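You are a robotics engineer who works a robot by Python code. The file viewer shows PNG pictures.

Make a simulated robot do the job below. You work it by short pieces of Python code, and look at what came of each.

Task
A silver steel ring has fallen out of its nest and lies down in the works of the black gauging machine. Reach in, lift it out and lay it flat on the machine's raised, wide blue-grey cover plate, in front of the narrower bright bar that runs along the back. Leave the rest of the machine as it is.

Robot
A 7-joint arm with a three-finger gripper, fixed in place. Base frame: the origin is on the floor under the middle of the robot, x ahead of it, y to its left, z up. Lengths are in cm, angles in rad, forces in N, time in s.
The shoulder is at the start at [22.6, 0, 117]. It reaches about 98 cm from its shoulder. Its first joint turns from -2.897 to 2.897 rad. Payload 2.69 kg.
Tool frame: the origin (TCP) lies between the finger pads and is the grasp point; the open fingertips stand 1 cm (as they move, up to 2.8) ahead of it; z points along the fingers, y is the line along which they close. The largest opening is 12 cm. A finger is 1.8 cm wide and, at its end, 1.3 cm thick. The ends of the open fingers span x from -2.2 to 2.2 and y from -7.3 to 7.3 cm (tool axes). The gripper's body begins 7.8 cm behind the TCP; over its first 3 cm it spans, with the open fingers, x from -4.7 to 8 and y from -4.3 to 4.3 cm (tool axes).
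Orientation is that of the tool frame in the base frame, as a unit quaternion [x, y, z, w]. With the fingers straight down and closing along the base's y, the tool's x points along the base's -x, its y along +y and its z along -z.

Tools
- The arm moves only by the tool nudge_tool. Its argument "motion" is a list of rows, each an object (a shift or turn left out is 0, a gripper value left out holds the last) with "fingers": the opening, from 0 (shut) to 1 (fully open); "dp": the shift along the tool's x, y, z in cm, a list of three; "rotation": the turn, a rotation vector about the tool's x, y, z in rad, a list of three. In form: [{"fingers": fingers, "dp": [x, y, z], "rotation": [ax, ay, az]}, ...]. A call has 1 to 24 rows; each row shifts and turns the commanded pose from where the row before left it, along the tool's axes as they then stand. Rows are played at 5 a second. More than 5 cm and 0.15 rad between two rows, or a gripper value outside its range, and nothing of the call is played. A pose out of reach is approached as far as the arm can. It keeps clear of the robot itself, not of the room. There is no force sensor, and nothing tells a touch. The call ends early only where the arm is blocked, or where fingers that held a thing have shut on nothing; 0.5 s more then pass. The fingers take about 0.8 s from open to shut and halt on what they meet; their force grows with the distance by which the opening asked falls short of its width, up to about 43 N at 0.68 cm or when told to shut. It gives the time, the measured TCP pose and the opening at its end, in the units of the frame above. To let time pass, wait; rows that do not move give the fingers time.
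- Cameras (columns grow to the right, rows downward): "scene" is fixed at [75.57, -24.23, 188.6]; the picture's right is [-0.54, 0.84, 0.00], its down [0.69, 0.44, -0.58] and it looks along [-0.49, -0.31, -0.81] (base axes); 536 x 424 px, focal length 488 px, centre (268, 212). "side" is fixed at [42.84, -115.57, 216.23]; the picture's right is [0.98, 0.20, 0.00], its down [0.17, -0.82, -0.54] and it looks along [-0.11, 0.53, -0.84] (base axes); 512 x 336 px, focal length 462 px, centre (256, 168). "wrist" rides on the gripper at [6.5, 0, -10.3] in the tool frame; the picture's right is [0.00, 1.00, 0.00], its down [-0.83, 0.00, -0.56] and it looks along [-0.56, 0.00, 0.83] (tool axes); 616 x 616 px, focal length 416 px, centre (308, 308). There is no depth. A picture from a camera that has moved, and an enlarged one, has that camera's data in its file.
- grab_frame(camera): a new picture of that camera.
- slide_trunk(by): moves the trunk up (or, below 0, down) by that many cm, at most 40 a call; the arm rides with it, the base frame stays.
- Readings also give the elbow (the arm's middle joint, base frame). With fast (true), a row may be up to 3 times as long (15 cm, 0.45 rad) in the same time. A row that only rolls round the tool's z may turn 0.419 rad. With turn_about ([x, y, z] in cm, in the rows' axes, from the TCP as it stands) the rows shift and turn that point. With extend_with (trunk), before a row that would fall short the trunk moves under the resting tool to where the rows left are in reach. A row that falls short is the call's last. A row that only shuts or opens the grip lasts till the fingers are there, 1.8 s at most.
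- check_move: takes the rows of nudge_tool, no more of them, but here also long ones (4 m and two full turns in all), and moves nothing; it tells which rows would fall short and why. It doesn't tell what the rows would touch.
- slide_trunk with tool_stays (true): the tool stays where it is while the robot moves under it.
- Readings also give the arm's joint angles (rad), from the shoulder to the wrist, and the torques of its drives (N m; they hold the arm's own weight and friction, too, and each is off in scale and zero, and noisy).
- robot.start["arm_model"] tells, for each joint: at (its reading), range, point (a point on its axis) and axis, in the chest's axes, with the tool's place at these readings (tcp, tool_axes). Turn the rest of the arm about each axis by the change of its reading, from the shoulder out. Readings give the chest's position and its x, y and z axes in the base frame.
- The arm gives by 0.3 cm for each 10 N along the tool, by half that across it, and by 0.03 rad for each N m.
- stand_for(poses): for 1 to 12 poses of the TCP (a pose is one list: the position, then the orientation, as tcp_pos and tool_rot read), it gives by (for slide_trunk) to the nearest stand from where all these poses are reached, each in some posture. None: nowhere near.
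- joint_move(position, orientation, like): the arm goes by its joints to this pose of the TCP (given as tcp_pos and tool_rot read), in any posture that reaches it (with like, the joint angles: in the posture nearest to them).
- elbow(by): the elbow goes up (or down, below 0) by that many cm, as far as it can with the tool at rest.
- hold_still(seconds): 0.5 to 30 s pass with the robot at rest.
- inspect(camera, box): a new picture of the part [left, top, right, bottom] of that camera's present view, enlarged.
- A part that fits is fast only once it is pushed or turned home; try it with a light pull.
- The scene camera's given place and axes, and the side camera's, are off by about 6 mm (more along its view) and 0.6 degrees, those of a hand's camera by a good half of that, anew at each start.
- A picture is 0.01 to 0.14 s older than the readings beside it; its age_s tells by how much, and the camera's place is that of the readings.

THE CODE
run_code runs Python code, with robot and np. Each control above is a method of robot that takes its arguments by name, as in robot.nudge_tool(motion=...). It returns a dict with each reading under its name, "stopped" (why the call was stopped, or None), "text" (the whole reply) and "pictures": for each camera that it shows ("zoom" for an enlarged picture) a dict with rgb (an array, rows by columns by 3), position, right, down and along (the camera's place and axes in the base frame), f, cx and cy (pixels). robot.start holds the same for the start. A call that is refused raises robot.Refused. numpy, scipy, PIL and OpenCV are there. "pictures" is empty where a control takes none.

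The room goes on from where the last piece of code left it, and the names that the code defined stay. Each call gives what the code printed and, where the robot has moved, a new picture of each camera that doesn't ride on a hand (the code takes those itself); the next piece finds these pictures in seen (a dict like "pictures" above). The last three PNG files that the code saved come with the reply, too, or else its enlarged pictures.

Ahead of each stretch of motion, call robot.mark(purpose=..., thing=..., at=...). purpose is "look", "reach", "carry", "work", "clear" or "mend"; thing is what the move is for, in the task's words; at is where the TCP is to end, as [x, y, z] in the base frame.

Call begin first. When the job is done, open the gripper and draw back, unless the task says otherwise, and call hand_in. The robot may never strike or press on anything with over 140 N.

Request:
begin()

```text
The code runs in /workdir/runs/start0.
clock: 0.0
tcp_pos: [1.16, -42.53, 137.19]
tool_rot: [0.0, 1.0, 0.001, 0.0]
opening: 11.98
joint angles: [2.107, 0.246, 0.089, 1.243, -0.021, 1.653, -2.021]
joint torques: [1.45, -14.78, -1.46, -9.35, -0.12, 0.0, 0.04]
elbow: [15.99, -11.49, 154.13]
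trunk travel left (down, up): [-46.6, 11.9]
chest position: [22.66, -0.07, 116.84]
chest axes: [[1.0, 0.0, -0.0002], [0.0, 1.0, 0.0005], [0.0002, -0.0005, 1.0]]
at 0 s; pictures: scene, side
```

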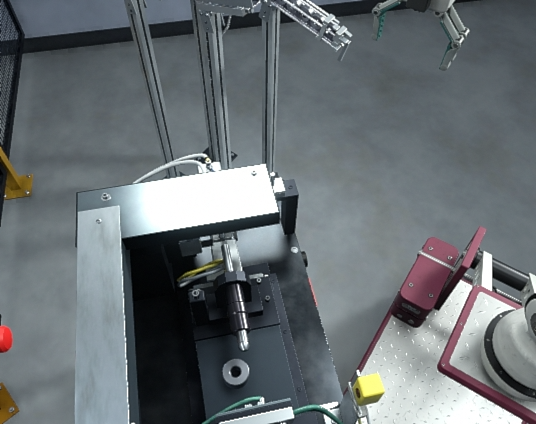

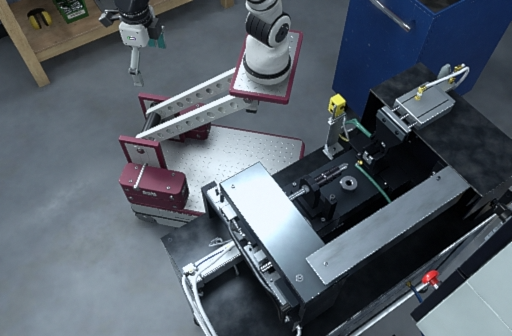

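```python
from PIL import Image
s=robot.start
print({k:v for k,v in s.items() if k not in('pictures','text')})
for c,p in s['pictures'].items():
    print(c,{k:v for k,v in p.items() if k!='rgb'})
def sv(p,name,scale=1):
    im=Image.fromarray(p['rgb'])
    if scale!=1: im=im.resize((int(im.width*scale),int(im.height*scale)),Image.LANCZOS)
    im.save(name)
sv(s['pictures']['scene'],'a.png',2)
sv(s['pictures']['side'],'b.png',2.4)
w=robot.grab_frame(camera='wrist')['pictures']['wrist']; sv(w,'c.png')
print({k:v for k,v in w.items() if k!='rgb'})
```

```text
{'stopped': None, 'clock': 0.0, 'tcp_pos': [1.16, -42.53, 137.19], 'tool_rot': [0.0, 1.0, 0.001, 0.0], 'opening': 11.98, 'joint angles': [2.107, 0.246, 0.089, 1.243, -0.021, 1.653, -2.021], 'joint torques': [1.45, -14.78, -1.46, -9.35, -0.12, 0.0, 0.04], 'elbow': [15.99, -11.49, 154.13], 'trunk travel left (down, up)': [-46.6, 11.9], 'chest position': [22.66, -0.07, 116.84], 'chest axes': [[1.0, 0.0, -0.0002], [0.0, 1.0, 0.0005], [0.0002, -0.0005, 1.0]], 'arm_model': {'at': [2.10609, 0.24644, 0.08901, 1.24302, -0.02164, 1.653, -2.02144], 'range': [[-2.86234, 2.86234], [-1.46608, 2.05949], [-2.56563, 2.56563], [0.03491, 2.56563], [-2.86234, 2.86234], [-2.00713, 2.00713], [-3.00197, 3.00197]], 'point': [[-0.02, 0.05, -15.65], [-0.02, 0.06, 0.13], [-1.48, -2.4, 11.54], [-6.51, -11.53, 37.23], [-11.28, -21.19, 41.99], [-21.55, -42.4, 43.93], [-21.55, -42.41, 36.93]], 'axis': [[0.0002, -0.0005, -1.0], [0.8601, -0.5101, 0.0004], [-0.1246, -0.2094, 0.9699], [0.9007, -0.4339, 0.0221], [-0.4342, -0.8971, 0.0824], [0.9001, -0.4356, 0.0004], [0.0002, -0.0005, -1.0]], 'slides': [False, False, False, False, False, False, False], 'tcp': [-21.54, -42.42, 20.39], 'tool_axes': [[-1.0, 0.0, -0.0002], [0.0, 1.0, -0.0005], [0.0002, -0.0005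, -1.0]]}}
scene {'position': array([ 75.57, -24.23, 188.6 ]), 'right': array([-0.5399,  0.8417,  0.    ]), 'down': array([ 0.6859,  0.44  , -0.5796]), 'along': array([-0.4879, -0.3129, -0.8149]), 'f': 488.0, 'cx': 268.0, 'cy': 212.0, 'age_s': 0.043}
wrist {'position': array([ -5.32, -42.81, 147.24]), 'right': array([-5.3e-03,  1.0e+00, -1.0e-04]), 'down': array([0.8309, 0.0044, 0.5565]), 'along': array([ 0.5564,  0.0028, -0.8309]), 'f': 415.9, 'cx': 308.0, 'cy': 308.0, 'age_s': 0.021}
side {'position': array([  42.84, -115.57,  216.23]), 'right': array([0.9802, 0.1981, 0.    ]), 'down': array([ 0.1667, -0.8248, -0.5403]), 'along': array([-0.1071,  0.5296, -0.8415]), 'f': 461.6, 'cx': 256.0, 'cy': 168.0, 'age_s': 0.051}
{'position': array([ -5.32, -42.81, 147.24]), 'right': array([-5.3e-03,  1.0e+00, -1.0e-04]), 'down': array([0.8309, 0.0044, 0.5565]), 'along': array([ 0.5564,  0.0028, -0.8309]), 'f': 415.9, 'cx': 308.0, 'cy': 308.0, 'age_s': 0.021}
at 0 s; pictures: a.png, b.png, c.png
```

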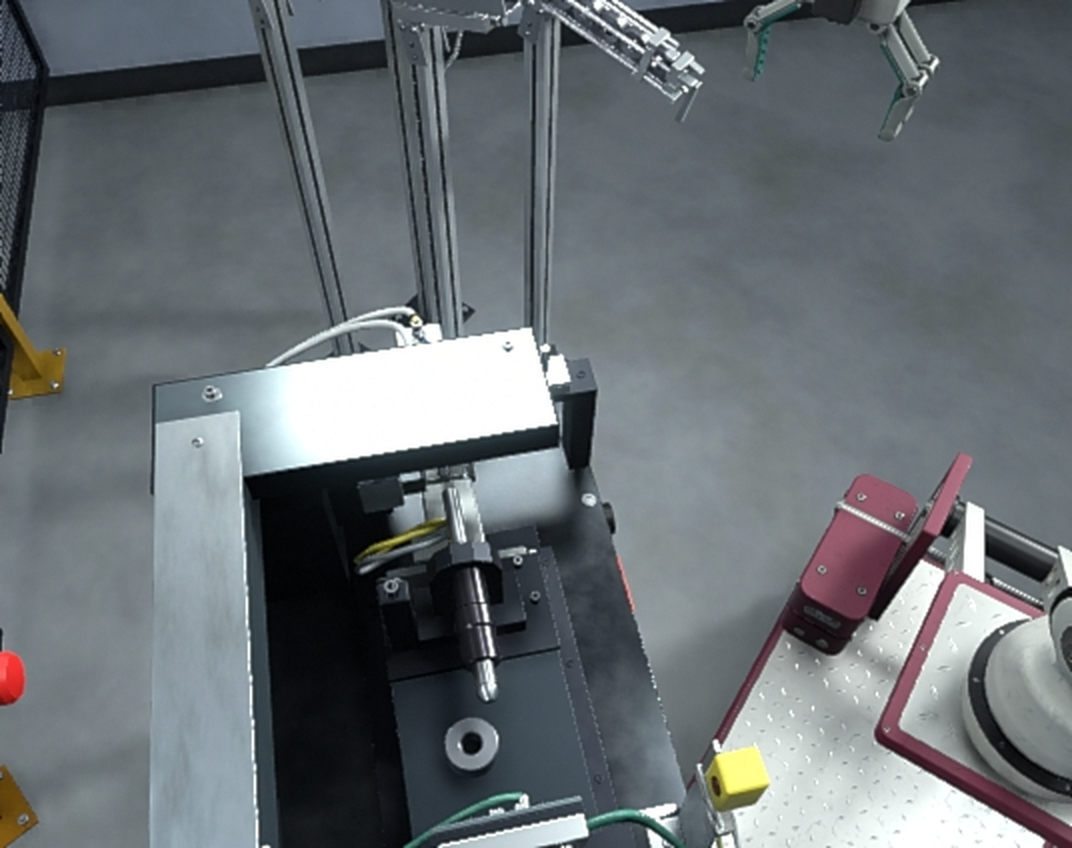

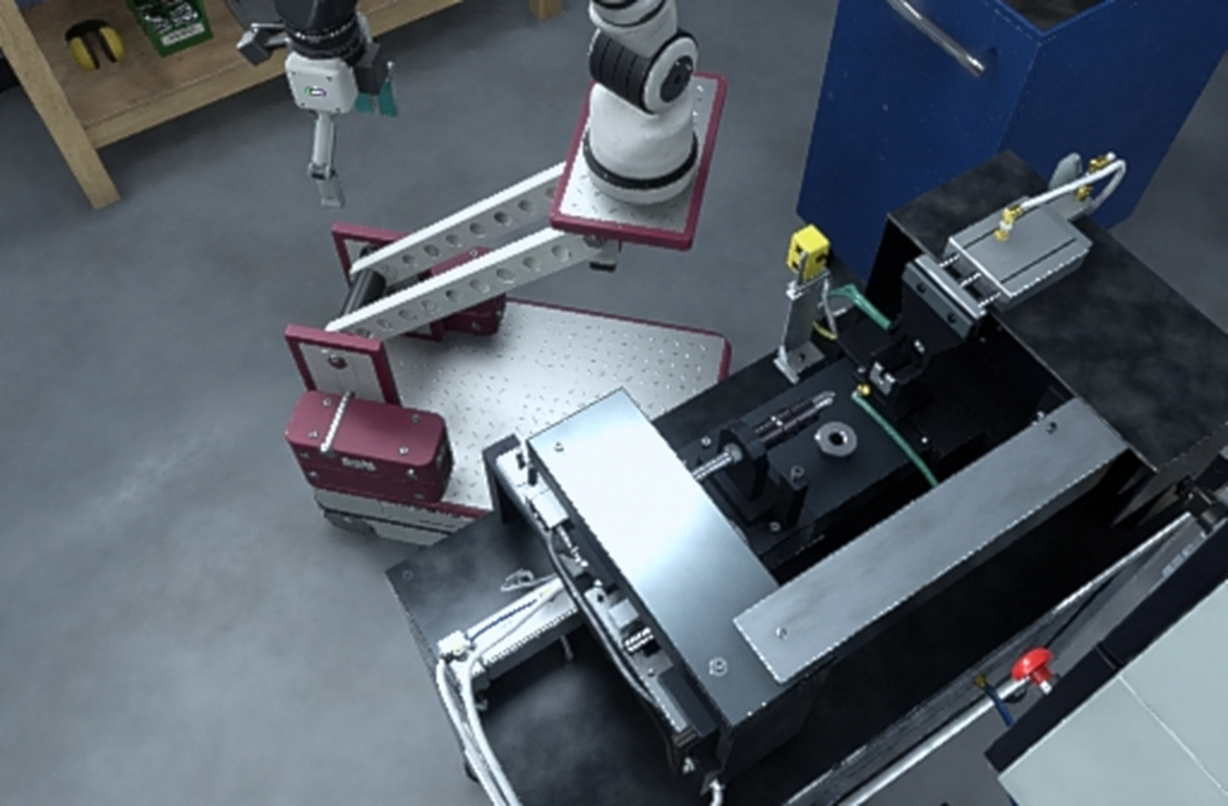

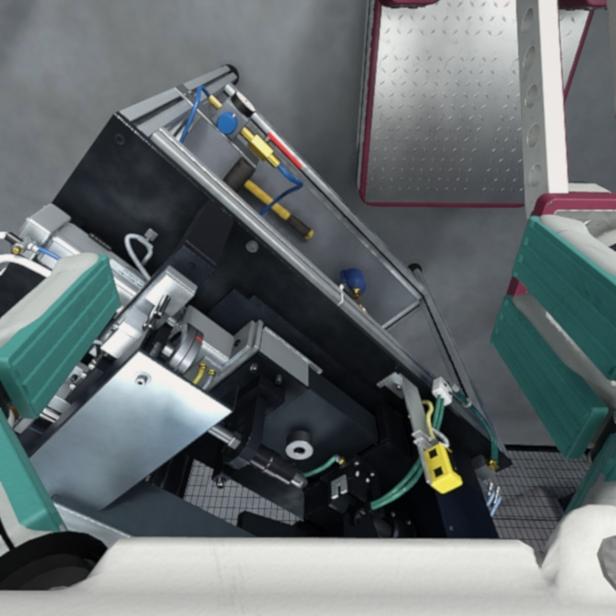

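```python
Z={}
def zoom(cam,box,name):
    p=robot.inspect(camera=cam,box=box)['pictures']['zoom']; sv(p,name+'.png'); Z[name]=p
    print(name,p['rgb'].shape,{k:v for k,v in p.items() if k!='rgb'}); return p
zoom('scene',[170,270,320,420],'z1')
zoom('side',[290,130,400,240],'z2')
zoom('wrist',[220,370,380,530],'z3')
```

```text
z1 (424, 536, 3) {'position': array([ 75.57, -24.23, 188.6 ]), 'right': array([-0.5399,  0.8417,  0.    ]), 'down': array([ 0.6859,  0.44  , -0.5796]), 'along': array([-0.4879, -0.3129, -0.8149]), 'f': 1379.5, 'cx': 333.0, 'cy': -163.9, 'age_s': 0.043}
z2 (336, 512, 3) {'position': array([  42.84, -115.57,  216.23]), 'right': array([0.9802, 0.1981, 0.    ]), 'down': array([ 0.1667, -0.8248, -0.5403]), 'along': array([-0.1071,  0.5296, -0.8415]), 'f': 1409.9, 'cx': -15.9, 'cy': 116.1, 'age_s': 0.051}
z3 (616, 616, 3) {'position': array([ -5.32, -42.81, 147.24]), 'right': array([-5.3e-03,  1.0e+00, -1.0e-04]), 'down': array([0.8309, 0.0044, 0.5565]), 'along': array([ 0.5564,  0.0028, -0.8309]), 'f': 1601.1, 'cx': 338.8, 'cy': -238.7, 'age_s': 0.021}
at 0 s; pictures: z1.png, z2.png, z3.png
```

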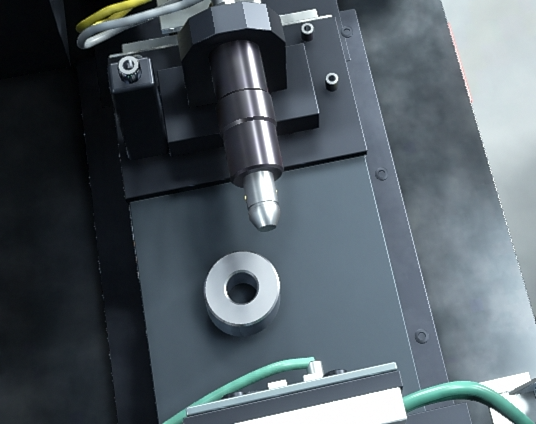

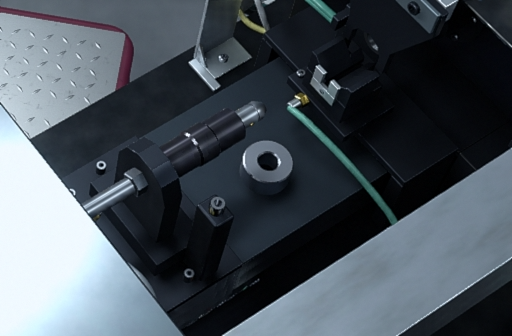

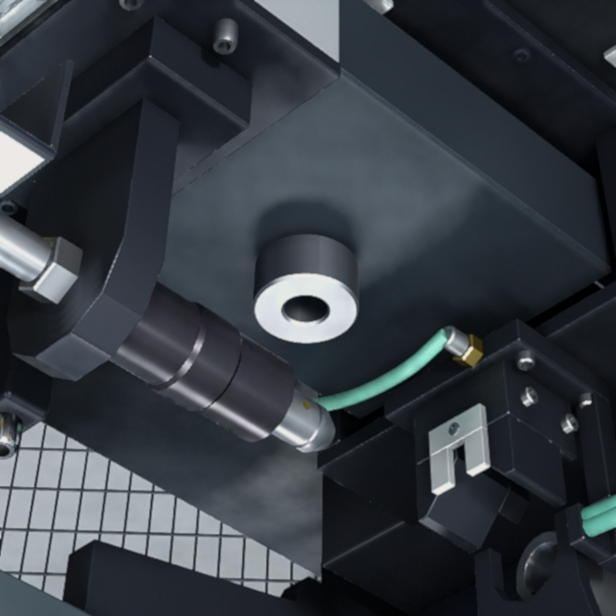

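```python
def ray(p,u,v):
    d=p['along']+p['right']*(u-p['cx'])/p['f']+p['down']*(v-p['cy'])/p['f']
    return np.array(p['position'],float),d/np.linalg.norm(d)
def tri(*obs):
    A=np.zeros((3,3));b=np.zeros(3);R=[]
    for p,u,v in obs:
        o,d=ray(p,u,v);M=np.eye(3)-np.outer(d,d);A+=M;b+=M@o;R.append((o,M))
    x=np.linalg.solve(A,b)
    return x.round(2),[round(float(np.linalg.norm(M@(x-o))),2) for o,M in R]
def onz(p,u,v,z):
    o,d=ray(p,u,v);return (o+d*(z-o[2])/d[2]).round(2)
def proj(p,x):
    r=np.array(x)-p['position'];z=r@p['along']
    return np.array([p['cx']+p['f']*(r@p['right'])/z,p['cy']+p['f']*(r@p['down'])/z]).T
S0=s['pictures']['scene'];D0=s['pictures']['side'];W0=w
z1,z2,z3=Z['z1'],Z['z2'],Z['z3']
print('ring',tri((z1,242,286),(z2,267,161),(z3,306,308)))
print('ring',tri((z1,242,286),(z2,267,161)),tri((z1,242,286),(z3,306,308)),tri((z2,267,161),(z3,306,308)))
print('spindle tip',tri((z1,267,225),(z2,263,108),(z3,330,435)))
print('plate corner A',tri((S0,557/2,423/2),(D0,622/2.4,388/2.4),(W0,231,411)))
print('plate corner B',tri((S0,531/2,328/2),(D0,527/2.4,441/2.4),(W0,139,350)))
print('screw',tri((S0,508/2,346/2),(D0,558/2.4,447/2.4),(W0,142,379)))
print('screw2',tri((S0,211/2,393/2),(D0,718/2.4,665/2.4)))
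print('bar screw',tri((S0,197/2,442/2),(D0,782/2.4,633/2.4)))
print('bar corner',tri((S0,239/2,411/2),(D0,735/2.4,620/2.4)))
print('bar corner2',tri((S0,157/2,422/2),(D0,780/2.4,683/2.4)))
print('plate corner C',tri((S0,154/2,385/2),(D0,728/2.4,724/2.4)))
print('yellow',tri((S0,742/2,768/2),(D0,810/2.4,238/2.4),(W0,447,484)))
zoom('scene',[60,130,320,280],'z4')
zoom('side',[190,140,390,320],'z5')
zoom('wrist',[0,250,300,550],'z6')
```

```text
ring (array([ 55.48, -43.63, 101.35]), [0.27, 0.6, 0.52])
ring (array([ 55.66, -43.52, 102.14]), [0.24, 0.24]) (array([ 55.58, -43.95, 100.78]), [0.04, 0.04]) (array([ 55.27, -43.57, 101.47]), [0.54, 0.54])
spindle tip (array([ 53.64, -42.69, 108.86]), [0.21, 0.5, 0.41])
plate corner A (array([ 30.34, -50.74, 115.38]), [0.23, 0.63, 0.61])
plate corner B (array([ 21.73, -59.12, 115.21]), [0.28, 0.57, 0.58])
screw (array([ 25.23, -59.48, 115.68]), [0.29, 0.58, 0.55])
screw2 (array([ 45.47, -79.25, 116.36]), [0.18, 0.18])
bar screw (array([ 50.76, -75.47, 117.71]), [0.1, 0.1])
bar corner (array([ 46.21, -74.92, 117.42]), [0.01, 0.01])
bar corner2 (array([ 51.11, -80.17, 117.53]), [0.04, 0.04])
plate corner C (array([ 47.38, -84.51, 116.14]), [0.38, 0.38])
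yellow (array([ 48.45, -22.53, 112.35]), [0.28, 0.61, 0.44])
z4 (424, 536, 3) {'position': array([ 75.57, -24.23, 188.6 ]), 'right': array([-0.5399,  0.8417,  0.    ]), 'down': array([ 0.6859,  0.44  , -0.5796]), 'along': array([-0.4879, -0.3129, -0.8149]), 'f': 1006.1, 'cx': 428.8, 'cy': 226.4, 'age_s': 0.043}
z5 (336, 512, 3) {'position': array([  42.84, -115.57,  216.23]), 'right': array([0.9802, 0.1981, 0.    ]), 'down': array([ 0.1667, -0.8248, -0.5403]), 'along': array([-0.1071,  0.5296, -0.8415]), 'f': 861.6, 'cx': 192.5, 'cy': 52.3, 'age_s': 0.051}
z6 (616, 616, 3) {'position': array([ -5.32, -42.81, 147.24]), 'right': array([-5.3e-03,  1.0e+00, -1.0e-04]), 'down': array([0.8309, 0.0044, 0.5565]), 'along': array([ 0.5564,  0.0028, -0.8309]), 'f': 853.9, 'cx': 632.4, 'cy': 119.1, 'age_s': 0.021}
at 0 s; pictures: z4.png, z5.png, z6.png
```

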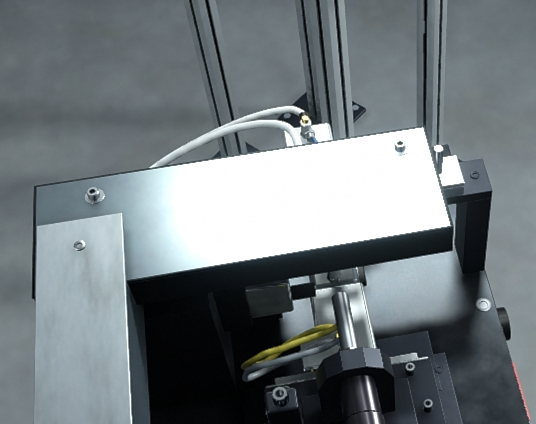

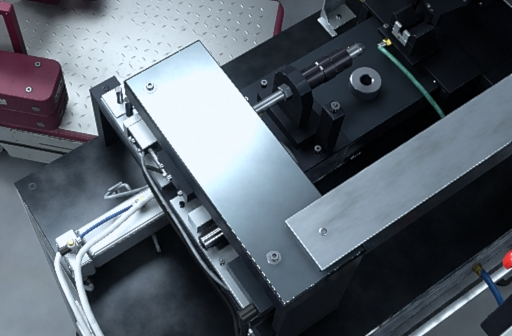

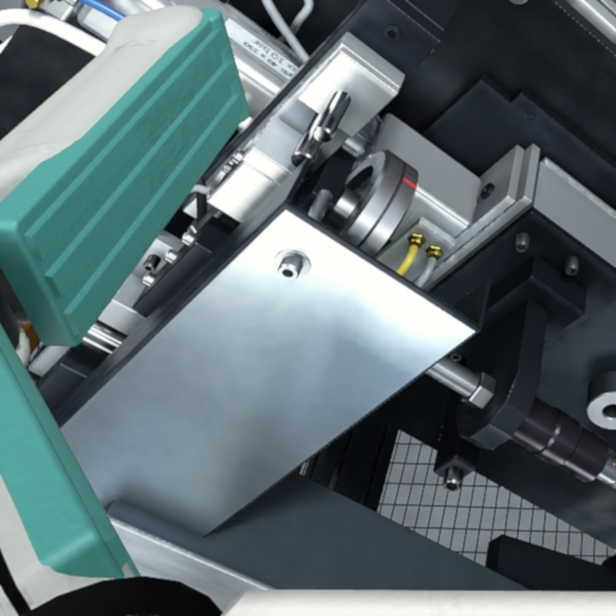

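```python
zoom('scene',[350,0,490,90],'z7')
zoom('side',[80,0,200,100],'z8')
zoom('side',[310,50,480,220],'z9')
```

```text
z7 (424, 536, 3) {'position': array([ 75.57, -24.23, 188.6 ]), 'right': array([-0.5399,  0.8417,  0.    ]), 'down': array([ 0.6859,  0.44  , -0.5796]), 'along': array([-0.4879, -0.3129, -0.8149]), 'f': 1868.5, 'cx': -313.9, 'cy': 811.7, 'age_s': 0.043}
z8 (336, 512, 3) {'position': array([  42.84, -115.57,  216.23]), 'right': array([0.9802, 0.1981, 0.    ]), 'down': array([ 0.1667, -0.8248, -0.5403]), 'along': array([-0.1071,  0.5296, -0.8415]), 'f': 1550.9, 'cx': 645.8, 'cy': 564.5, 'age_s': 0.051}
z9 (336, 512, 3) {'position': array([  42.84, -115.57,  216.23]), 'right': array([0.9802, 0.1981, 0.    ]), 'down': array([ 0.1667, -0.8248, -0.5403]), 'along': array([-0.1071,  0.5296, -0.8415]), 'f': 912.3, 'cx': 6.0, 'cy': 233.2, 'age_s': 0.051}
at 0 s; pictures: z7.png, z8.png, z9.png
```

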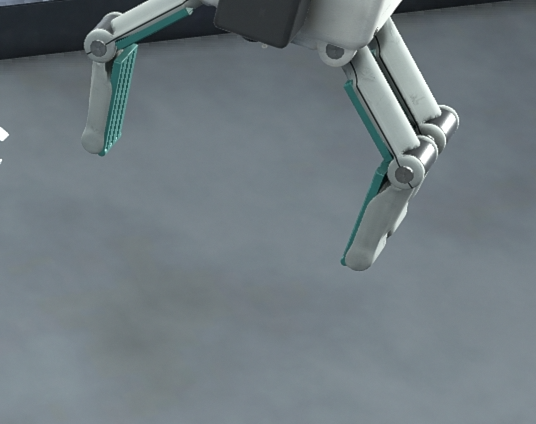

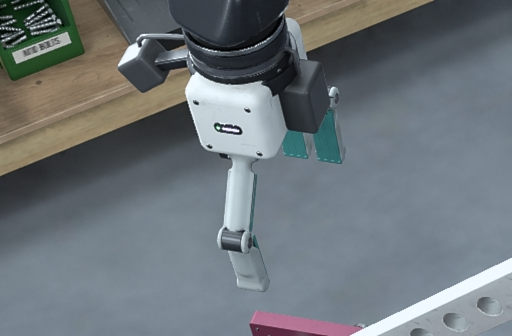

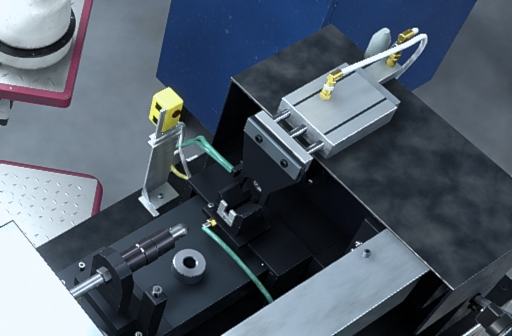

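```python
zoom('scene',[195,325,284,396],'z10')
zoom('side',[310,145,395,201],'z11')
zoom('wrist',[255,410,358,513],'z12')
```

```text
z10 (424, 536, 3) {'position': array([ 75.57, -24.23, 188.6 ]), 'right': array([-0.5399,  0.8417,  0.    ]), 'down': array([ 0.6859,  0.44  , -0.5796]), 'along': array([-0.4879, -0.3129, -0.8149]), 'f': 2914.5, 'cx': 438.2, 'cy': -674.8, 'age_s': 0.043}
z11 (336, 512, 3) {'position': array([  42.84, -115.57,  216.23]), 'right': array([0.9802, 0.1981, 0.    ]), 'down': array([ 0.1667, -0.8248, -0.5403]), 'along': array([-0.1071,  0.5296, -0.8415]), 'f': 2769.5, 'cx': -323.0, 'cy': 138.0, 'age_s': 0.051}
z12 (616, 616, 3) {'position': array([ -5.32, -42.81, 147.24]), 'right': array([-5.3e-03,  1.0e+00, -1.0e-04]), 'down': array([0.8309, 0.0044, 0.5565]), 'along': array([ 0.5564,  0.0028, -0.8309]), 'f': 2487.2, 'cx': 317.0, 'cy': -610.0, 'age_s': 0.021}
at 0 s; pictures: z10.png, z11.png, z12.png
```

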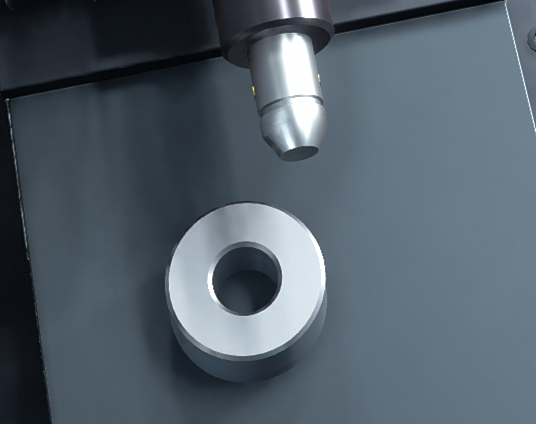

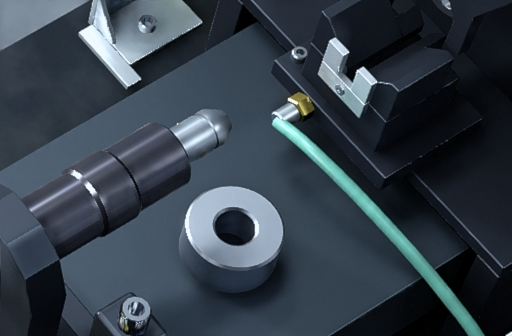

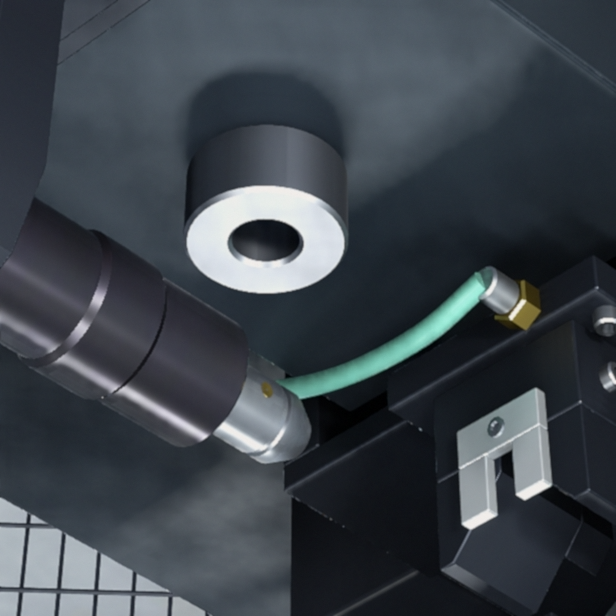

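```python
from scipy.spatial.transform import Rotation as Rot
from scipy.optimize import least_squares
np.set_printoptions(suppress=True,precision=3,linewidth=150)
Z['S0']=S0;Z['D0']=D0;Z['W0']=W0
camof={'S0':0,'z1':0,'z4':0,'z7':0,'z10':0,'D0':1,'z2':1,'z5':1,'z8':1,'z9':1,'z11':1,'W0':2,'z3':2,'z6':2,'z12':2}
OBS={
'ring':[('z10',246,278.5),('z11',235,226),('z12',266,239)],
'A':[('z4',451,226),('z5',198,41),('z6',476,331)],
'B':[('z4',423,127),('z5',124,82),('z6',287,208)],
'screw':[('z4',400,145),('z5',150,86),('z6',290,270)],
'post':[('z1',128,64),('z2',217,203),('z6',453,484)],
'sscrew':[('z1',332,78),('z2',101,165),('z3',224,46)],
'fit':[('z11',300,106),('z12',519,305)],
'screw2':[('z4',94,193),('z5',274,256)],
'barscrew':[('z4',80,245),('z5',323,231)],
'barc1':[('z4',122,213),('z5',286,221)],
'barc2':[('z4',37,226),('z5',322,270)],
'nestscrew':[('z11',340,90),('z12',496,427)],
'nestcorner':[('z11',380,180),('z12',285,470)],
'nests2':[('z11',299,52),('z12',606,326)],
}
def adj(p,c):
    q=dict(p);M=np.c_[p['right'],p['down'],p['along']]
    M2=M@Rot.from_rotvec(c[3:]).as_matrix()
    q['position']=p['position']+M@c[:3];q['right'],q['down'],q['along']=M2.T;return q
def BA(OBS,extra=None):
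    names=list(OBS);X0=np.array([tri(*[(Z[n],u,v) for n,u,v in OBS[k]])[0] for k in names])
    sig=np.array([[.4,.4,.7,.007,.007,.007]]*2+[[.22,.22,.35,.004,.004,.004]])
    def res(x):
        C=x[:18].reshape(3,6);X=x[18:].reshape(-1,3);r=list((C/sig).ravel())
        A={n:adj(Z[n],C[camof[n]]) for n in set(o[0] for k in names for o in OBS[k])}
        for k,P in zip(names,X):
            for n,u,v in OBS[k]: r+=list((proj(A[n],P)-[u,v])/1.2)
        if extra: r+=extra(C,dict(zip(names,X)))
        return np.array(r)
    o=least_squares(res,np.r_[np.zeros(18),X0.ravel()],loss='soft_l1',f_scale=2)
    C=o.x[:18].reshape(3,6);X=dict(zip(names,o.x[18:].reshape(-1,3)))
    for k in names: print(k,X[k],m(X[k]),[ (proj(adj(Z[n],C[camof[n]]),X[k])-[u,v]).round(1).tolist() for n,u,v in OBS[k]])
    print(C);return C,X
U=np.array([1,1,0])/2**.5;V=np.array([1,-1,0])/2**.5
def m(x): x=np.array(x);return np.array([x@U,x@V,x[2]]).round(2)
def b(u,v,z): return U*u+V*v+np.array([0,0,z])
def ex(C,X): return [(X['A'][2]-X['B'][2])/.1,(X['screw'][2]-X['screw2'][2])/.15]
C,X=BA(OBS,ex)
def P(n): return adj(Z[n],C[camof[n]])
def T(*o):
    x,e=tri(*[(P(n),u,v) for n,u,v in o]);return m(x),e
print('tip',T(('z10',298,152),('z11',227,122)))
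print('yellow top',T(('S0',371,384),('z9',167,99),('W0',447,484)))
print('holder top',T(('z1',228,20),('z2',150,158),('z3',70,360)))
print('cyl plate c1',T(('z1',396,362),('z9',250,112)))
print('cyl plate c2',T(('z1',187,405),('z9',307,166)))
```

```text
ring [ 55.202 -43.787 101.363] [  8.07  70.   101.36] [[-0.2, -0.1], [0.1, -0.1], [0.2, -0.1]]
A [ 30.059 -50.918 115.427] [-14.75  57.26 115.43] [[-0.5, -0.5], [0.1, 0.4], [0.5, -0.1]]
B [ 21.556 -59.312 115.418] [-26.7   57.18 115.42] [[0.6, 0.0], [0.8, -0.0], [-0.3, -0.0]]
screw [ 25.093 -59.691 116.028] [-24.46  59.95 116.03] [[-0.2, -0.2], [-0.6, 0.4], [0.3, 0.2]]
post [ 50.178 -55.16  111.508] [ -3.52  74.49 111.51] [[0.8, 0.9], [-0.3, -0.1], [-1.4, 0.3]]
sscrew [ 39.747 -47.009 100.769] [ -5.13  61.35 100.77] [[0.0, -0.3], [0.0, 0.7], [0.3, 0.1]]
fit [ 57.723 -36.386 101.67 ] [ 15.09  66.54 101.67] [[0.6, -1.2], [-0.6, -0.4]]
screw2 [ 44.96  -79.774 116.037] [-24.62  88.2  116.04] [[0.1, 0.0], [0.0, 0.1]]
barscrew [ 50.247 -75.95  117.162] [-18.17  89.23 117.16] [[-0.1, 0.1], [-0.1, -0.1]]
barc1 [ 45.67  -75.446 116.949] [-21.06  85.64 116.95] [[-0.3, 0.2], [-0.4, -0.3]]
barc2 [ 50.727 -80.688 116.953] [-21.19  92.92 116.95] [[0.1, -0.0], [0.1, 0.1]]
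nestscrew [ 59.15  -37.166 104.692] [ 15.54  68.11 104.69] [[0.7, -1.5], [-0.7, -0.5]]
nestcorner [ 61.303 -43.146 104.759] [ 12.84  73.86 104.76] [[-1.7, 18.9], [1.5, 1.2]]
nests2 [ 57.277 -33.947 102.685] [ 16.5   64.51 102.69] [[0.1, -0.3], [-0.1, -0.1]]
[[ 0.061 -0.009  0.125  0.005  0.001 -0.004]
 [-0.299  0.337 -0.139 -0.002 -0.002  0.005]
 [ 0.093  0.099  0.018 -0.002 -0.    -0.004]]
tip (array([  7.39,  68.12, 108.88]), [0.13, 0.13])
yellow top (array([ 17.88,  50.11, 112.26]), [0.07, 0.13, 0.11])
holder top (array([ -5.41,  68.  , 111.75]), [0.21, 0.24, 0.18])
cyl plate c1 (array([ 19.52,  63.66, 121.34]), [0.04, 0.04])
cyl plate c2 (array([ 19.51,  74.03, 121.11]), [0.53, 0.53])
at 0 s; pictures: none, as the robot has not moved
```

```python
del OBS['nestcorner']
C,X=BA(OBS,ex)
import cv2
def circ(c,r,n=60):
    t=np.linspace(0,2*np.pi,n);return np.array(c)+np.c_[r*np.cos(t),r*np.sin(t),0*t]
def draw(p,curves,scale=2,col=(255,0,0)):
    im=cv2.resize(p['rgb'],None,fx=scale,fy=scale,interpolation=cv2.INTER_CUBIC).copy()
    for cu in curves:
        q=(proj(p,np.array(cu))*scale*16).astype(np.int32)
        cv2.polylines(im,[q],False,col,1,cv2.LINE_AA,4)
    return im
rc=X['ring']
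cur=[circ(rc,2.4),circ(rc-[0,0,2.6],2.4),circ(rc,1.0)]
for n in('z10','z11','z12'): Image.fromarray(draw(P(n),cur)).save('o_'+n+'.png')
print('tip',T(('z10',298,152),('z11',227,122)))
print('hose start',T(('z11',277,124),('z12',480,280)))
print('nest fork',T(('z11',334,42),('z12',535,493)),T(('z11',362,72),('z12',480,521)))
print('floor plate edge', T(('z1',367,154),('z3',340,78)))
print('spindle shoulder',m(onz(P('z10'),279,30,108.9)),m(onz(P('z1'),250,130,108.9)),m(onz(P('z1'),238,55,108.9)))
print('floor', m(onz(P('z1'),367,154,98.8)),m(onz(P('z1'),130,203,98.8)))
print('holder', m(onz(P('z1'),283,45,109)),m(onz(P('z1'),184,60,109)))
print('cyl top',T(('z9',284,97),('S0',300,424)))
```

```text
ring [ 55.306 -43.815 101.089] [  8.13  70.09 101.09] [[-0.3, -0.2], [-0.3, 0.7], [0.8, 0.2]]
A [ 30.138 -50.984 115.173] [-14.74  57.36 115.17] [[-0.4, -0.3], [0.4, 0.3], [0.4, -0.3]]
B [ 21.611 -59.413 115.146] [-26.73  57.29 115.15] [[0.7, -0.1], [0.9, -0.2], [-0.4, 0.0]]
screw [ 25.156 -59.792 115.764] [-24.49  60.07 115.76] [[-0.2, -0.3], [-0.6, 0.3], [0.3, 0.2]]
post [ 50.279 -55.212 111.261] [ -3.49  74.59 111.26] [[0.8, 0.8], [-0.5, 0.4], [-0.9, 0.7]]
sscrew [ 39.832 -47.045 100.466] [ -5.1   61.43 100.47] [[0.2, -0.1], [-0.0, 0.5], [0.1, 0.1]]
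fit [ 57.803 -36.408 101.436] [ 15.13  66.62 101.44] [[0.3, -0.6], [-0.3, -0.2]]
screw2 [ 45.117 -79.839 115.8  ] [-24.55  88.36 115.8 ] [[0.1, 0.2], [-0.2, 0.2]]
barscrew [ 50.41  -75.983 116.986] [-18.08  89.37 116.99] [[-0.1, 0.1], [-0.2, -0.1]]
barc1 [ 45.823 -75.495 116.754] [-20.98  85.79 116.75] [[-0.3, 0.2], [-0.5, -0.3]]
barc2 [ 50.902 -80.723 116.774] [-21.09  93.07 116.77] [[-0.0, 0.0], [-0.0, -0.0]]
nestscrew [ 59.222 -37.198 104.473] [ 15.57  68.18 104.47] [[0.3, -0.7], [-0.3, -0.3]]
nests2 [ 57.344 -33.969 102.471] [ 16.53  64.57 102.47] [[-0.1, 0.1], [0.1, 0.1]]
[[ 0.019  0.037  0.18   0.004  0.    -0.005]
 [-0.308  0.218 -0.195 -0.004 -0.001  0.   ]
 [ 0.076  0.087  0.026  0.     0.    -0.002]]
tip (array([  7.45,  68.19, 108.67]), [0.12, 0.12])
hose start (array([ 13.55,  66.75, 101.31]), [0.03, 0.03])
nest fork (array([ 15.56,  66.94, 107.06]), [0.02, 0.02]) (array([ 15.56,  68.99, 107.02]), [0.02, 0.02])
floor plate edge (array([ 0.33, 60.2 , 99.21]), [0.06, 0.06])
spindle shoulder [  3.85  67.97 108.9 ] [  1.24  67.97 108.9 ] [ -3.94  67.83 108.9 ]
floor [ 0.19 60.11 98.8 ] [ 0.28 76.45 98.8 ]
holder [ -3.99  64.9  109.  ] [ -4.26  71.25 109.  ]
cyl top (array([ 23.66,  64.22, 122.86]), [0.87, 0.87])
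at 0 s; pictures: o_z10.png, o_z11.png, o_z12.png
```

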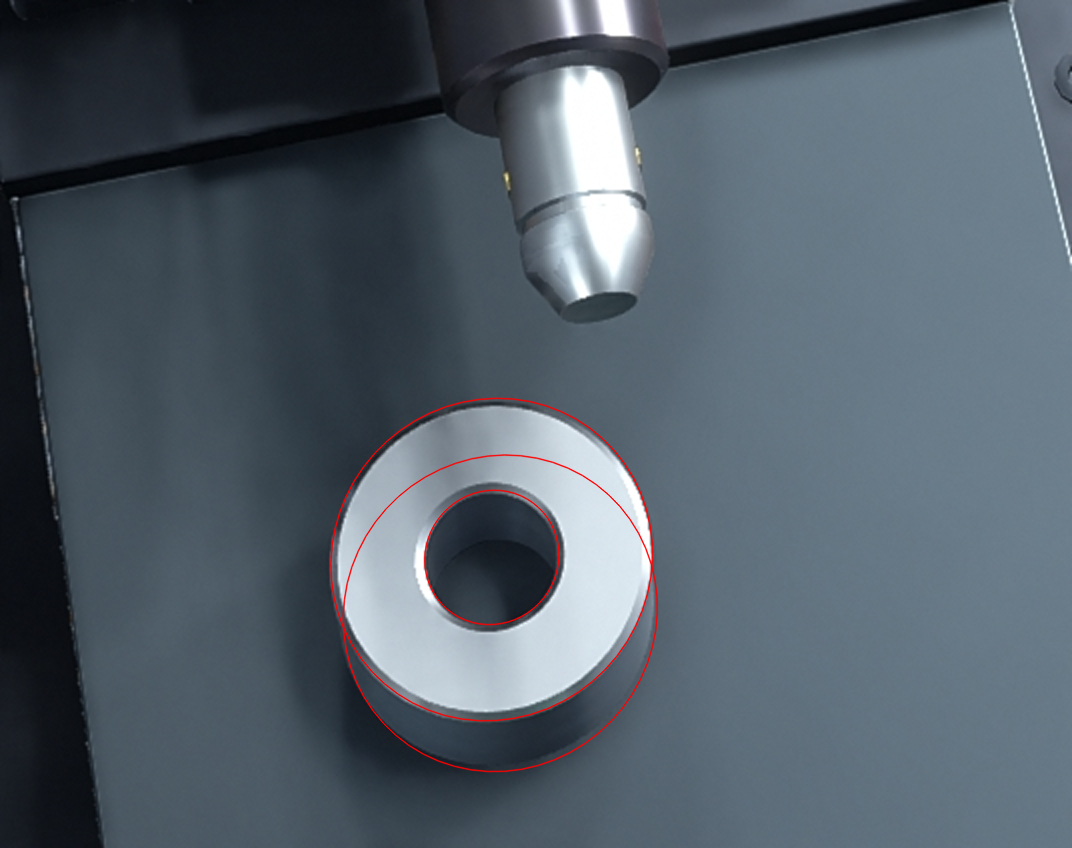

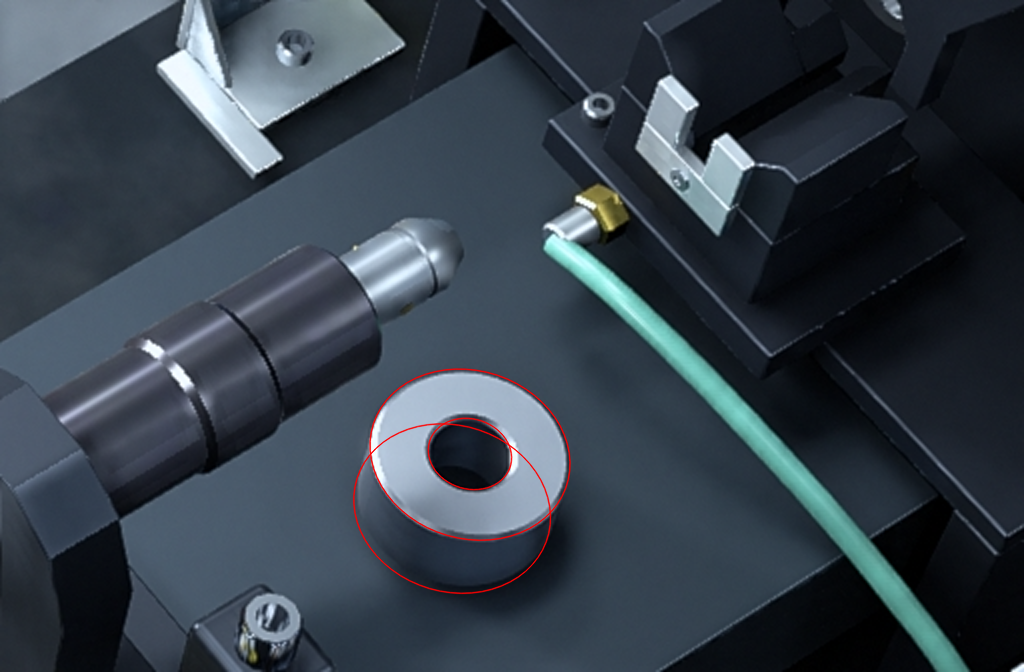

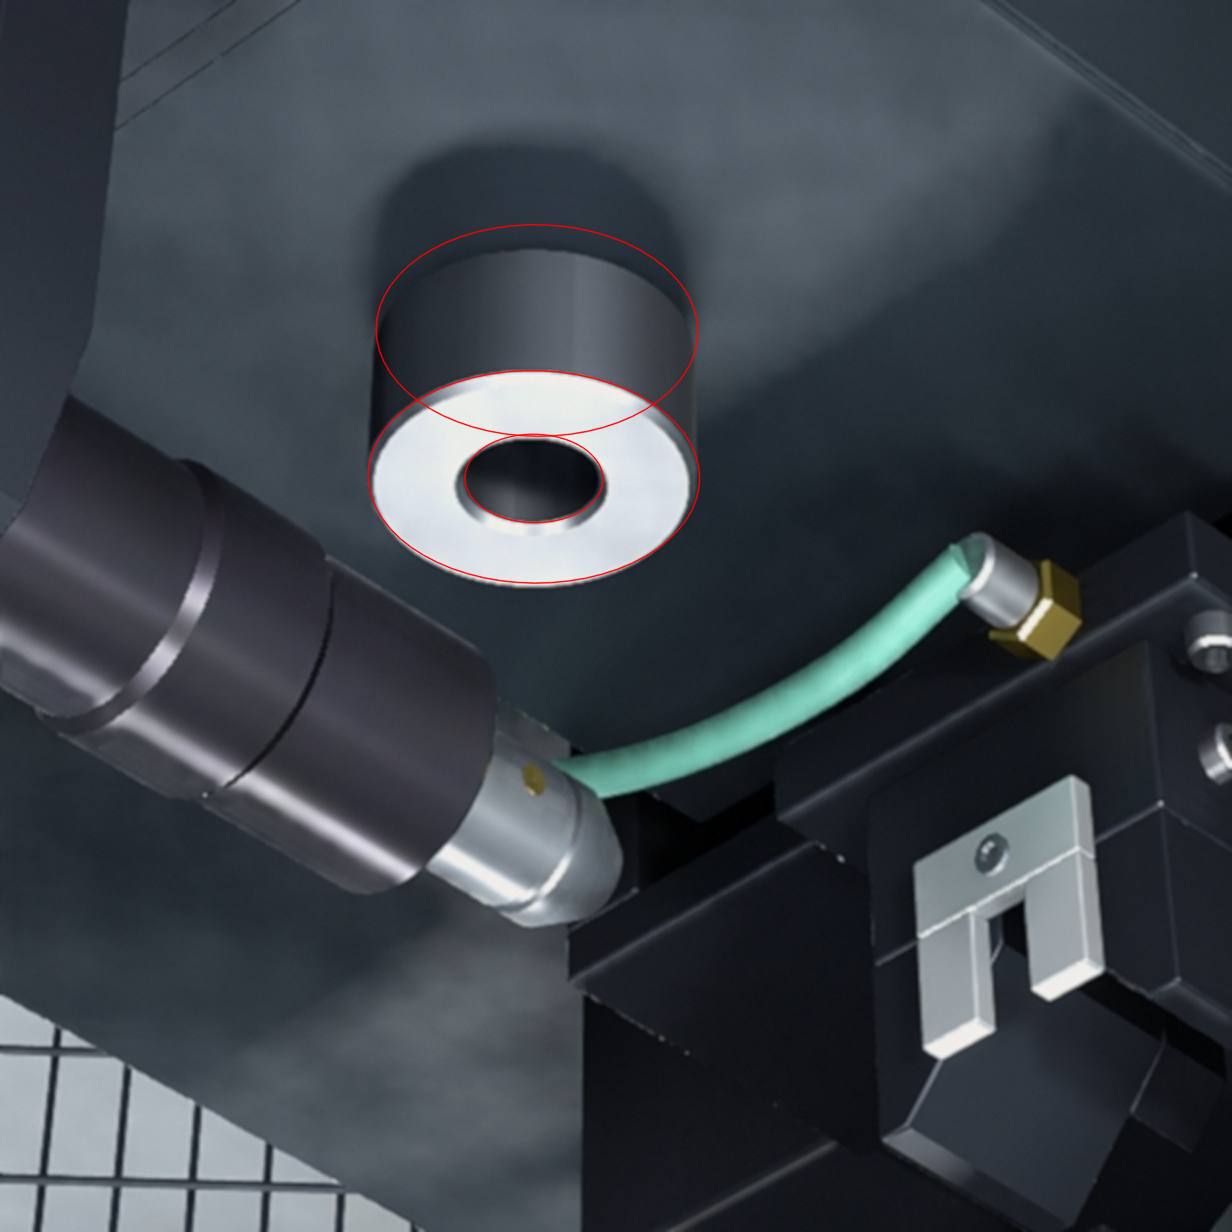

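```python
def dens(pts,n=200):
    pts=np.array(pts,float);t=np.r_[0,np.cumsum(np.linalg.norm(np.diff(pts,axis=0),axis=1))]
    tt=np.linspace(0,t[-1],n);return np.c_[[np.interp(tt,t,pts[:,i]) for i in range(pts.shape[1])]].T
h11=dens(np.array([[553,246],[600,283],[650,328],[700,379],[750,436],[800,495],[850,556],[900,615],[945,668]])/2)
h12=np.array([[962,560],[900,622],[830,678],[760,720],[690,752],[620,775],[590,779]])/2
for q in h12:
    best=min(((T(('z11',*a),('z12',*q))) for a in h11),key=lambda r:r[1][0]);print(best)
print('hose far at z=101',[m(onz(P('z11'),*a,101)) for a in h11[::40]])
R0=Rot.from_quat(s['tool_rot']).as_matrix();p0=np.array(s['tcp_pos'])
def TT(*o):
    x,e=tri(*[(P(n),u,v) for n,u,v in o]);return (R0.T@(x-p0)).round(2),e
print('knuckle single',TT(('z7',98,48),('z8',251,241)))
print('tip single',TT(('z7',102,155),('z8',268,287)))
print('tip dbl',TT(('z7',343,263),('z8',341,163)))
print('knuckle dbl',TT(('z7',404,175),('z8',338,97)))
print('box',TT(('z7',215,27),('z8',316,132)))
def boxc(lo,hi,R=np.eye(3),p=np.zeros(3)):
    x0,y0,z0=lo;x1,y1,z1=hi
    L=[[(x0,y0,z),(x1,y0,z),(x1,y1,z),(x0,y1,z),(x0,y0,z)] for z in(z0,z1)]+[[(x,y,z0),(x,y,z1)] for x in(x0,x1) for y in(y0,y1)]
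    return [np.array(l)@R.T+p for l in L]
cur=boxc((-4.7,-4.3,-10.8),(8,4.3,-7.8),R0,p0)+boxc((-.9,-7.3,-3.5),(.9,-6,1),R0,p0)+boxc((-2.2,6,-3.5),(2.2,7.3,1),R0,p0)
for n in('z7','z8'): Image.fromarray(draw(P(n),cur)).save('o_'+n+'.png')
```

```text
(array([ 13.55,  66.71, 101.34]), [0.03, 0.03])
(array([ 13.07,  67.51, 102.26]), [0.0, 0.0])
(array([ 13.32,  69.14, 102.25]), [0.0, 0.0])
(array([ 13.6 ,  70.84, 101.97]), [0.0, 0.0])
(array([ 13.83,  72.51, 101.59]), [0.0, 0.0])
(array([ 14.06,  74.2 , 101.06]), [0.0, 0.0])
(array([ 14.27,  75.07, 100.61]), [0.0, 0.0])
hose far at z=101 [array([ 13.71,  66.59, 101.  ]), array([ 14.11,  69.47, 101.  ]), array([ 14.16,  72.37, 101.  ]), array([ 14.04,  75.26, 101.  ]), array([ 13.87,  78.1 , 101.  ])]
knuckle single (array([-1.36, -7.15, -4.2 ]), [0.06, 0.06])
tip single (array([-0.95, -6.17,  1.18]), [0.07, 0.07])
tip dbl (array([-2.46,  6.14,  0.94]), [0.03, 0.03])
knuckle dbl (array([-2.76,  7.35, -4.19]), [0.05, 0.05])
box (array([-4.84, -1.28, -8.96]), [0.06, 0.06])
at 0 s; pictures: o_z7.png, o_z8.png
```

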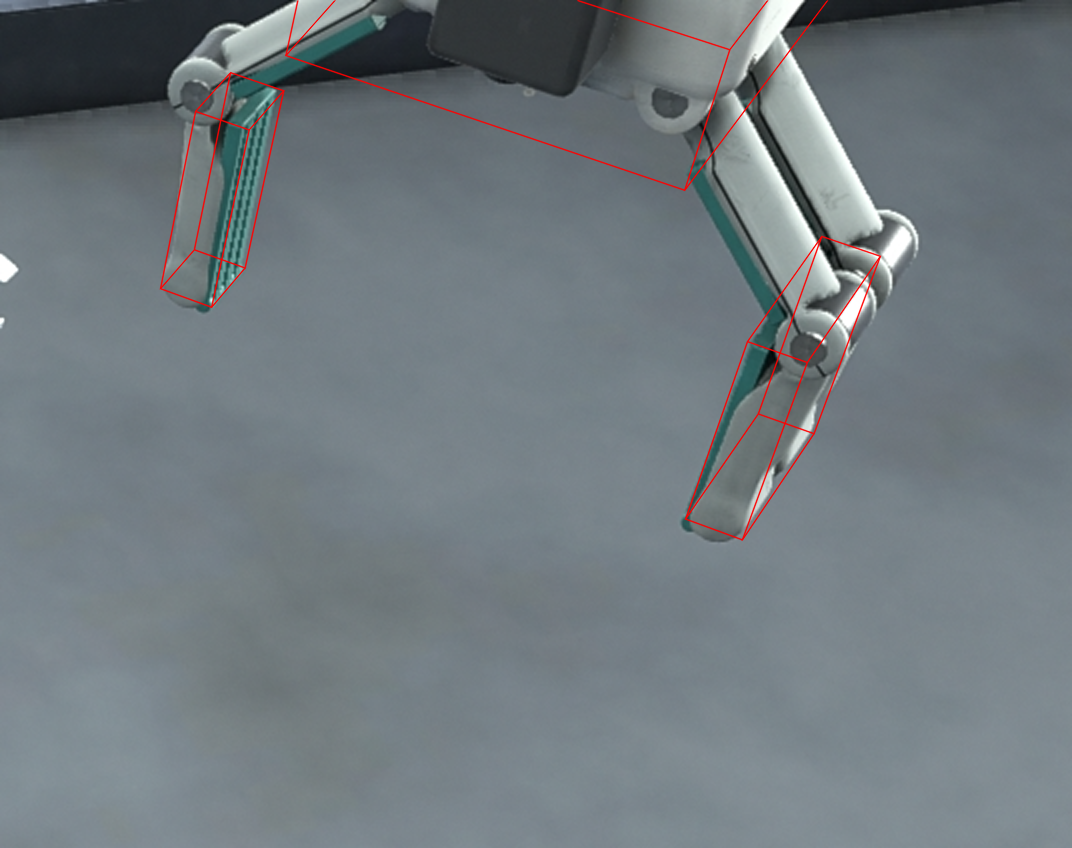

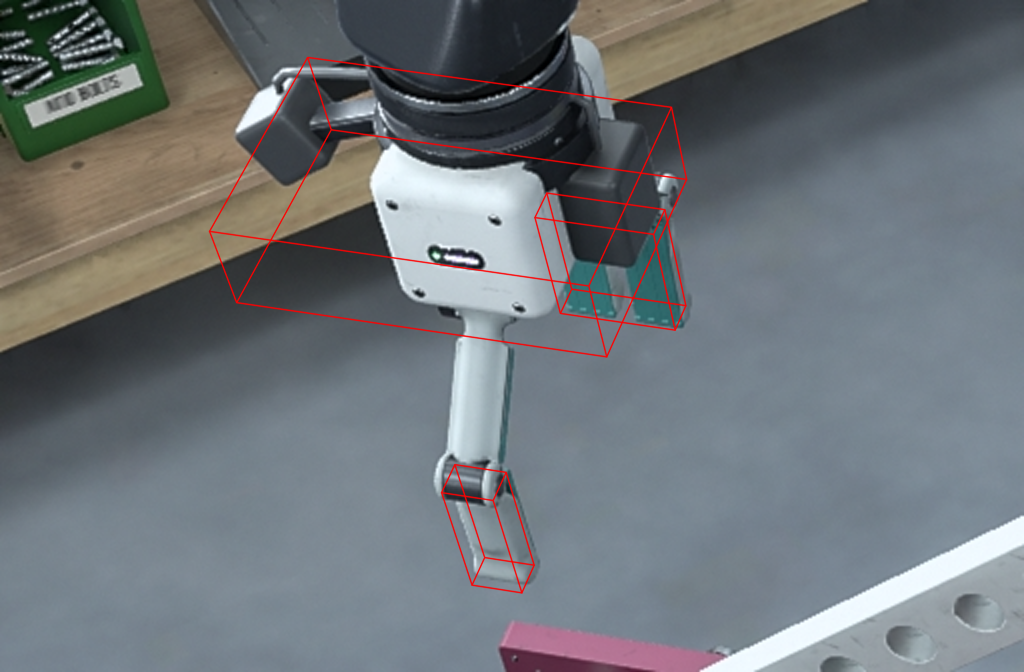

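```python
def boxpts(lo,hi,st=.35):
    g=[np.linspace(a,c,max(2,int((c-a)/st)+1)) for a,c in zip(lo,hi)]
    G=np.stack(np.meshgrid(*g,indexing='ij'),-1).reshape(-1,3)
    k=(np.isclose(G,lo)|np.isclose(G,hi)).any(1);return G[k]
LL=6.3
def knz(op): return -4.2+np.sqrt(LL**2-(op/2+1.25-2.85)**2)-np.sqrt(LL**2-4.4**2)
def tipz(op): return knz(op)+5.2
def grip(op):
    h=op/2;kz=knz(op);F=[]
    for sg,wx in((1,2.25),(-1,.95)):
        f=[boxpts((-wx,h,kz),(wx,h+1.35,kz+5.2)),boxpts((-wx-.35,h+.2,kz-.9),(wx+.35,h+2.2,kz+.9))]
        q=boxpts((-wx,-1.2,-8.6),(wx,1.1,kz));t=(q[:,2]+8.6)/(kz+8.6);q[:,1]+=2.85+(h+1.25-2.85)*t;f.append(q)
        f=np.vstack(f);f[:,1]*=sg;F.append(f)
    B=[boxpts((-3,-4.3,-16),(3,4.3,-7.8),.5),boxpts((-4.8,-2,-14),(-3,2,-8.6),.5),boxpts((3,-2.4,-15),(9,2.4,-9.2),.5)]
    B+=[circ((0,0,z),4.8,30) for z in np.arange(-30,-15,1.)]
    return np.vstack(F+B)
def sdbox(Q,lo,hi):
    c=(np.array(lo)+hi)/2;h=(np.array(hi)-lo)/2;d=np.abs(Q-c)-h
    return np.linalg.norm(np.maximum(d,0),axis=1)+np.minimum(d.max(1),0)
def sdcyl(Q,u0,u1,r):
    d=np.c_[np.hypot(Q[:,1]-68.1,Q[:,2]-108.7)-r,np.abs(Q[:,0]-(u0+u1)/2)-(u1-u0)/2]
    return np.linalg.norm(np.maximum(d,0),axis=1)+np.minimum(d.max(1),0)
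from scipy.spatial import cKDTree
hose=cKDTree(dens([[15.2,66.6,101.4],[13.55,66.7,101.35],[13.3,67.5,101.9],[13.35,69.1,102.1],[13.6,70.8,102],[13.83,72.5,101.6],[14.06,74.2,101.06],[14.3,80,99.5]]))
def obst(Q):
    return dict(spindle=np.minimum(sdcyl(Q,3.8,7.5,1.0),sdcyl(Q,-5,4.0,1.65)).min(),hose=hose.query(Q)[0].min()-.35,
     nest=min(sdbox(Q,(15.5,64.5,98),(25,72,108.5)).min(),sdbox(Q,(15.2,63,98),(25,74,102.3)).min()),
     cyl=sdbox(Q,(19.3,63.3,106),(35,74.5,124)).min(),holder=min(sdbox(Q,(-7,64.7,98),(-3.8,71.5,112)).min(),sdbox(Q,(-5,73,98),(-1.9,76.2,111.5)).min()),
     bar=sdbox(Q,(-21,84.5,90),(30,93,117)).min(),cover=sdbox(Q,(-26.8,57.2,111),(-14.6,93,115.2)).min(),yellow=sdbox(Q,(15.5,47.5,95),(20.5,53,113)).min())
def Rtool(az,tilt):
    # az: base heading toward which the hand's body leans (tool -x side)
    return (Rot.from_euler('z',az)*Rot.from_euler('y',tilt)*Rot.from_quat([0,1,0,0])).as_matrix()
MM=np.array([U,V,[0,0,1]])
FLOOR=98.85
def grasp_pose(az,tilt,cl=.35,rc=rc):
    R=Rtool(az,tilt);ztip=FLOOR+cl+2.2*abs(np.sin(tilt))
    zc=(ztip+101.1)/2
    tip=np.array([rc[0],rc[1],zc])+R[:,2]*(zc-ztip)/np.cos(tilt)
    return tip-R[:,2]*tipz(4.75),R
print([ (o,round(tipz(o),2)) for o in(12,8,7,6.5,6,4.75,3,0)])
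G=grip(6.4)
for az in(-60,-45,-30,-15,0,15,30):
  for tl in(10,14,18,22):
    p,R=grasp_pose(np.radians(az),np.radians(tl))
    o=obst((G@R.T+p)@MM.T);print(az,tl,{k:round(float(v),1) for k,v in o.items() if v<3.5})
```

```text
[(12, np.float64(1.0)), (8, np.float64(2.32)), (7, np.float64(2.5)), (6.5, np.float64(2.57)), (6, np.float64(2.63)), (4.75, np.float64(2.74)), (3, np.float64(2.79)), (0, np.float64(2.58))]
-60 10 {'spindle': -0.4, 'hose': 0.0, 'nest': 1.6}
-60 14 {'spindle': 0.1, 'hose': 0.1, 'nest': 1.7}
-60 18 {'spindle': 0.6, 'hose': 0.1, 'nest': 1.8}
-60 22 {'spindle': 1.1, 'hose': 0.1, 'nest': 1.9, 'bar': 2.7}
-45 10 {'spindle': 0.3, 'hose': 0.3, 'nest': 1.8}
-45 14 {'spindle': 0.8, 'hose': 0.3, 'nest': 1.8}
-45 18 {'spindle': 1.4, 'hose': 0.3, 'nest': 1.8}
-45 22 {'spindle': 2.0, 'hose': 0.3, 'nest': 1.8, 'bar': 2.5}
-30 10 {'spindle': 0.9, 'hose': 0.1, 'nest': 1.2}
-30 14 {'spindle': 1.5, 'hose': 0.1, 'nest': 1.2}
-30 18 {'spindle': 2.1, 'hose': 0.1, 'nest': 1.1}
-30 22 {'spindle': 2.8, 'hose': 0.1, 'nest': 1.1, 'bar': 2.7}
-15 10 {'spindle': 1.0, 'hose': -0.2, 'nest': 0.9}
-15 14 {'spindle': 1.5, 'hose': -0.2, 'nest': 0.8, 'cyl': 3.4}
-15 18 {'spindle': 2.2, 'hose': -0.2, 'nest': 0.6, 'cyl': 2.9}
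-15 22 {'spindle': 2.8, 'hose': -0.3, 'nest': 0.4, 'cyl': 2.7, 'bar': 3.4}
0 10 {'spindle': 0.9, 'hose': -0.1, 'nest': 1.1, 'cyl': 3.4}
0 14 {'spindle': 1.5, 'hose': -0.2, 'nest': 0.8, 'cyl': 2.2}
0 18 {'spindle': 2.1, 'hose': -0.2, 'nest': 0.5, 'cyl': 1.0}
0 22 {'spindle': 2.8, 'hose': -0.2, 'nest': 0.2, 'cyl': 0.3}
15 10 {'spindle': 0.8, 'hose': 0.3, 'nest': 1.5, 'cyl': 2.7}
15 14 {'spindle': 1.3, 'hose': 0.2, 'nest': 1.0, 'cyl': 1.2}
15 18 {'spindle': 1.9, 'hose': 0.1, 'nest': 0.5, 'cyl': -0.2}
15 22 {'spindle': 2.3, 'hose': -0.0, 'nest': 0.2, 'cyl': -1.1}
30 10 {'spindle': 0.4, 'hose': 1.4, 'nest': 1.5, 'cyl': 2.3}
30 14 {'spindle': 0.9, 'hose': 1.3, 'nest': 1.1, 'cyl': 0.7}
30 18 {'spindle': 1.3, 'hose': 1.1, 'nest': 0.7, 'cyl': -0.9}
30 22 {'spindle': 1.7, 'hose': 0.9, 'nest': 0.2, 'cyl': -2.0}
at 0 s; pictures: none, as the robot has not moved
```

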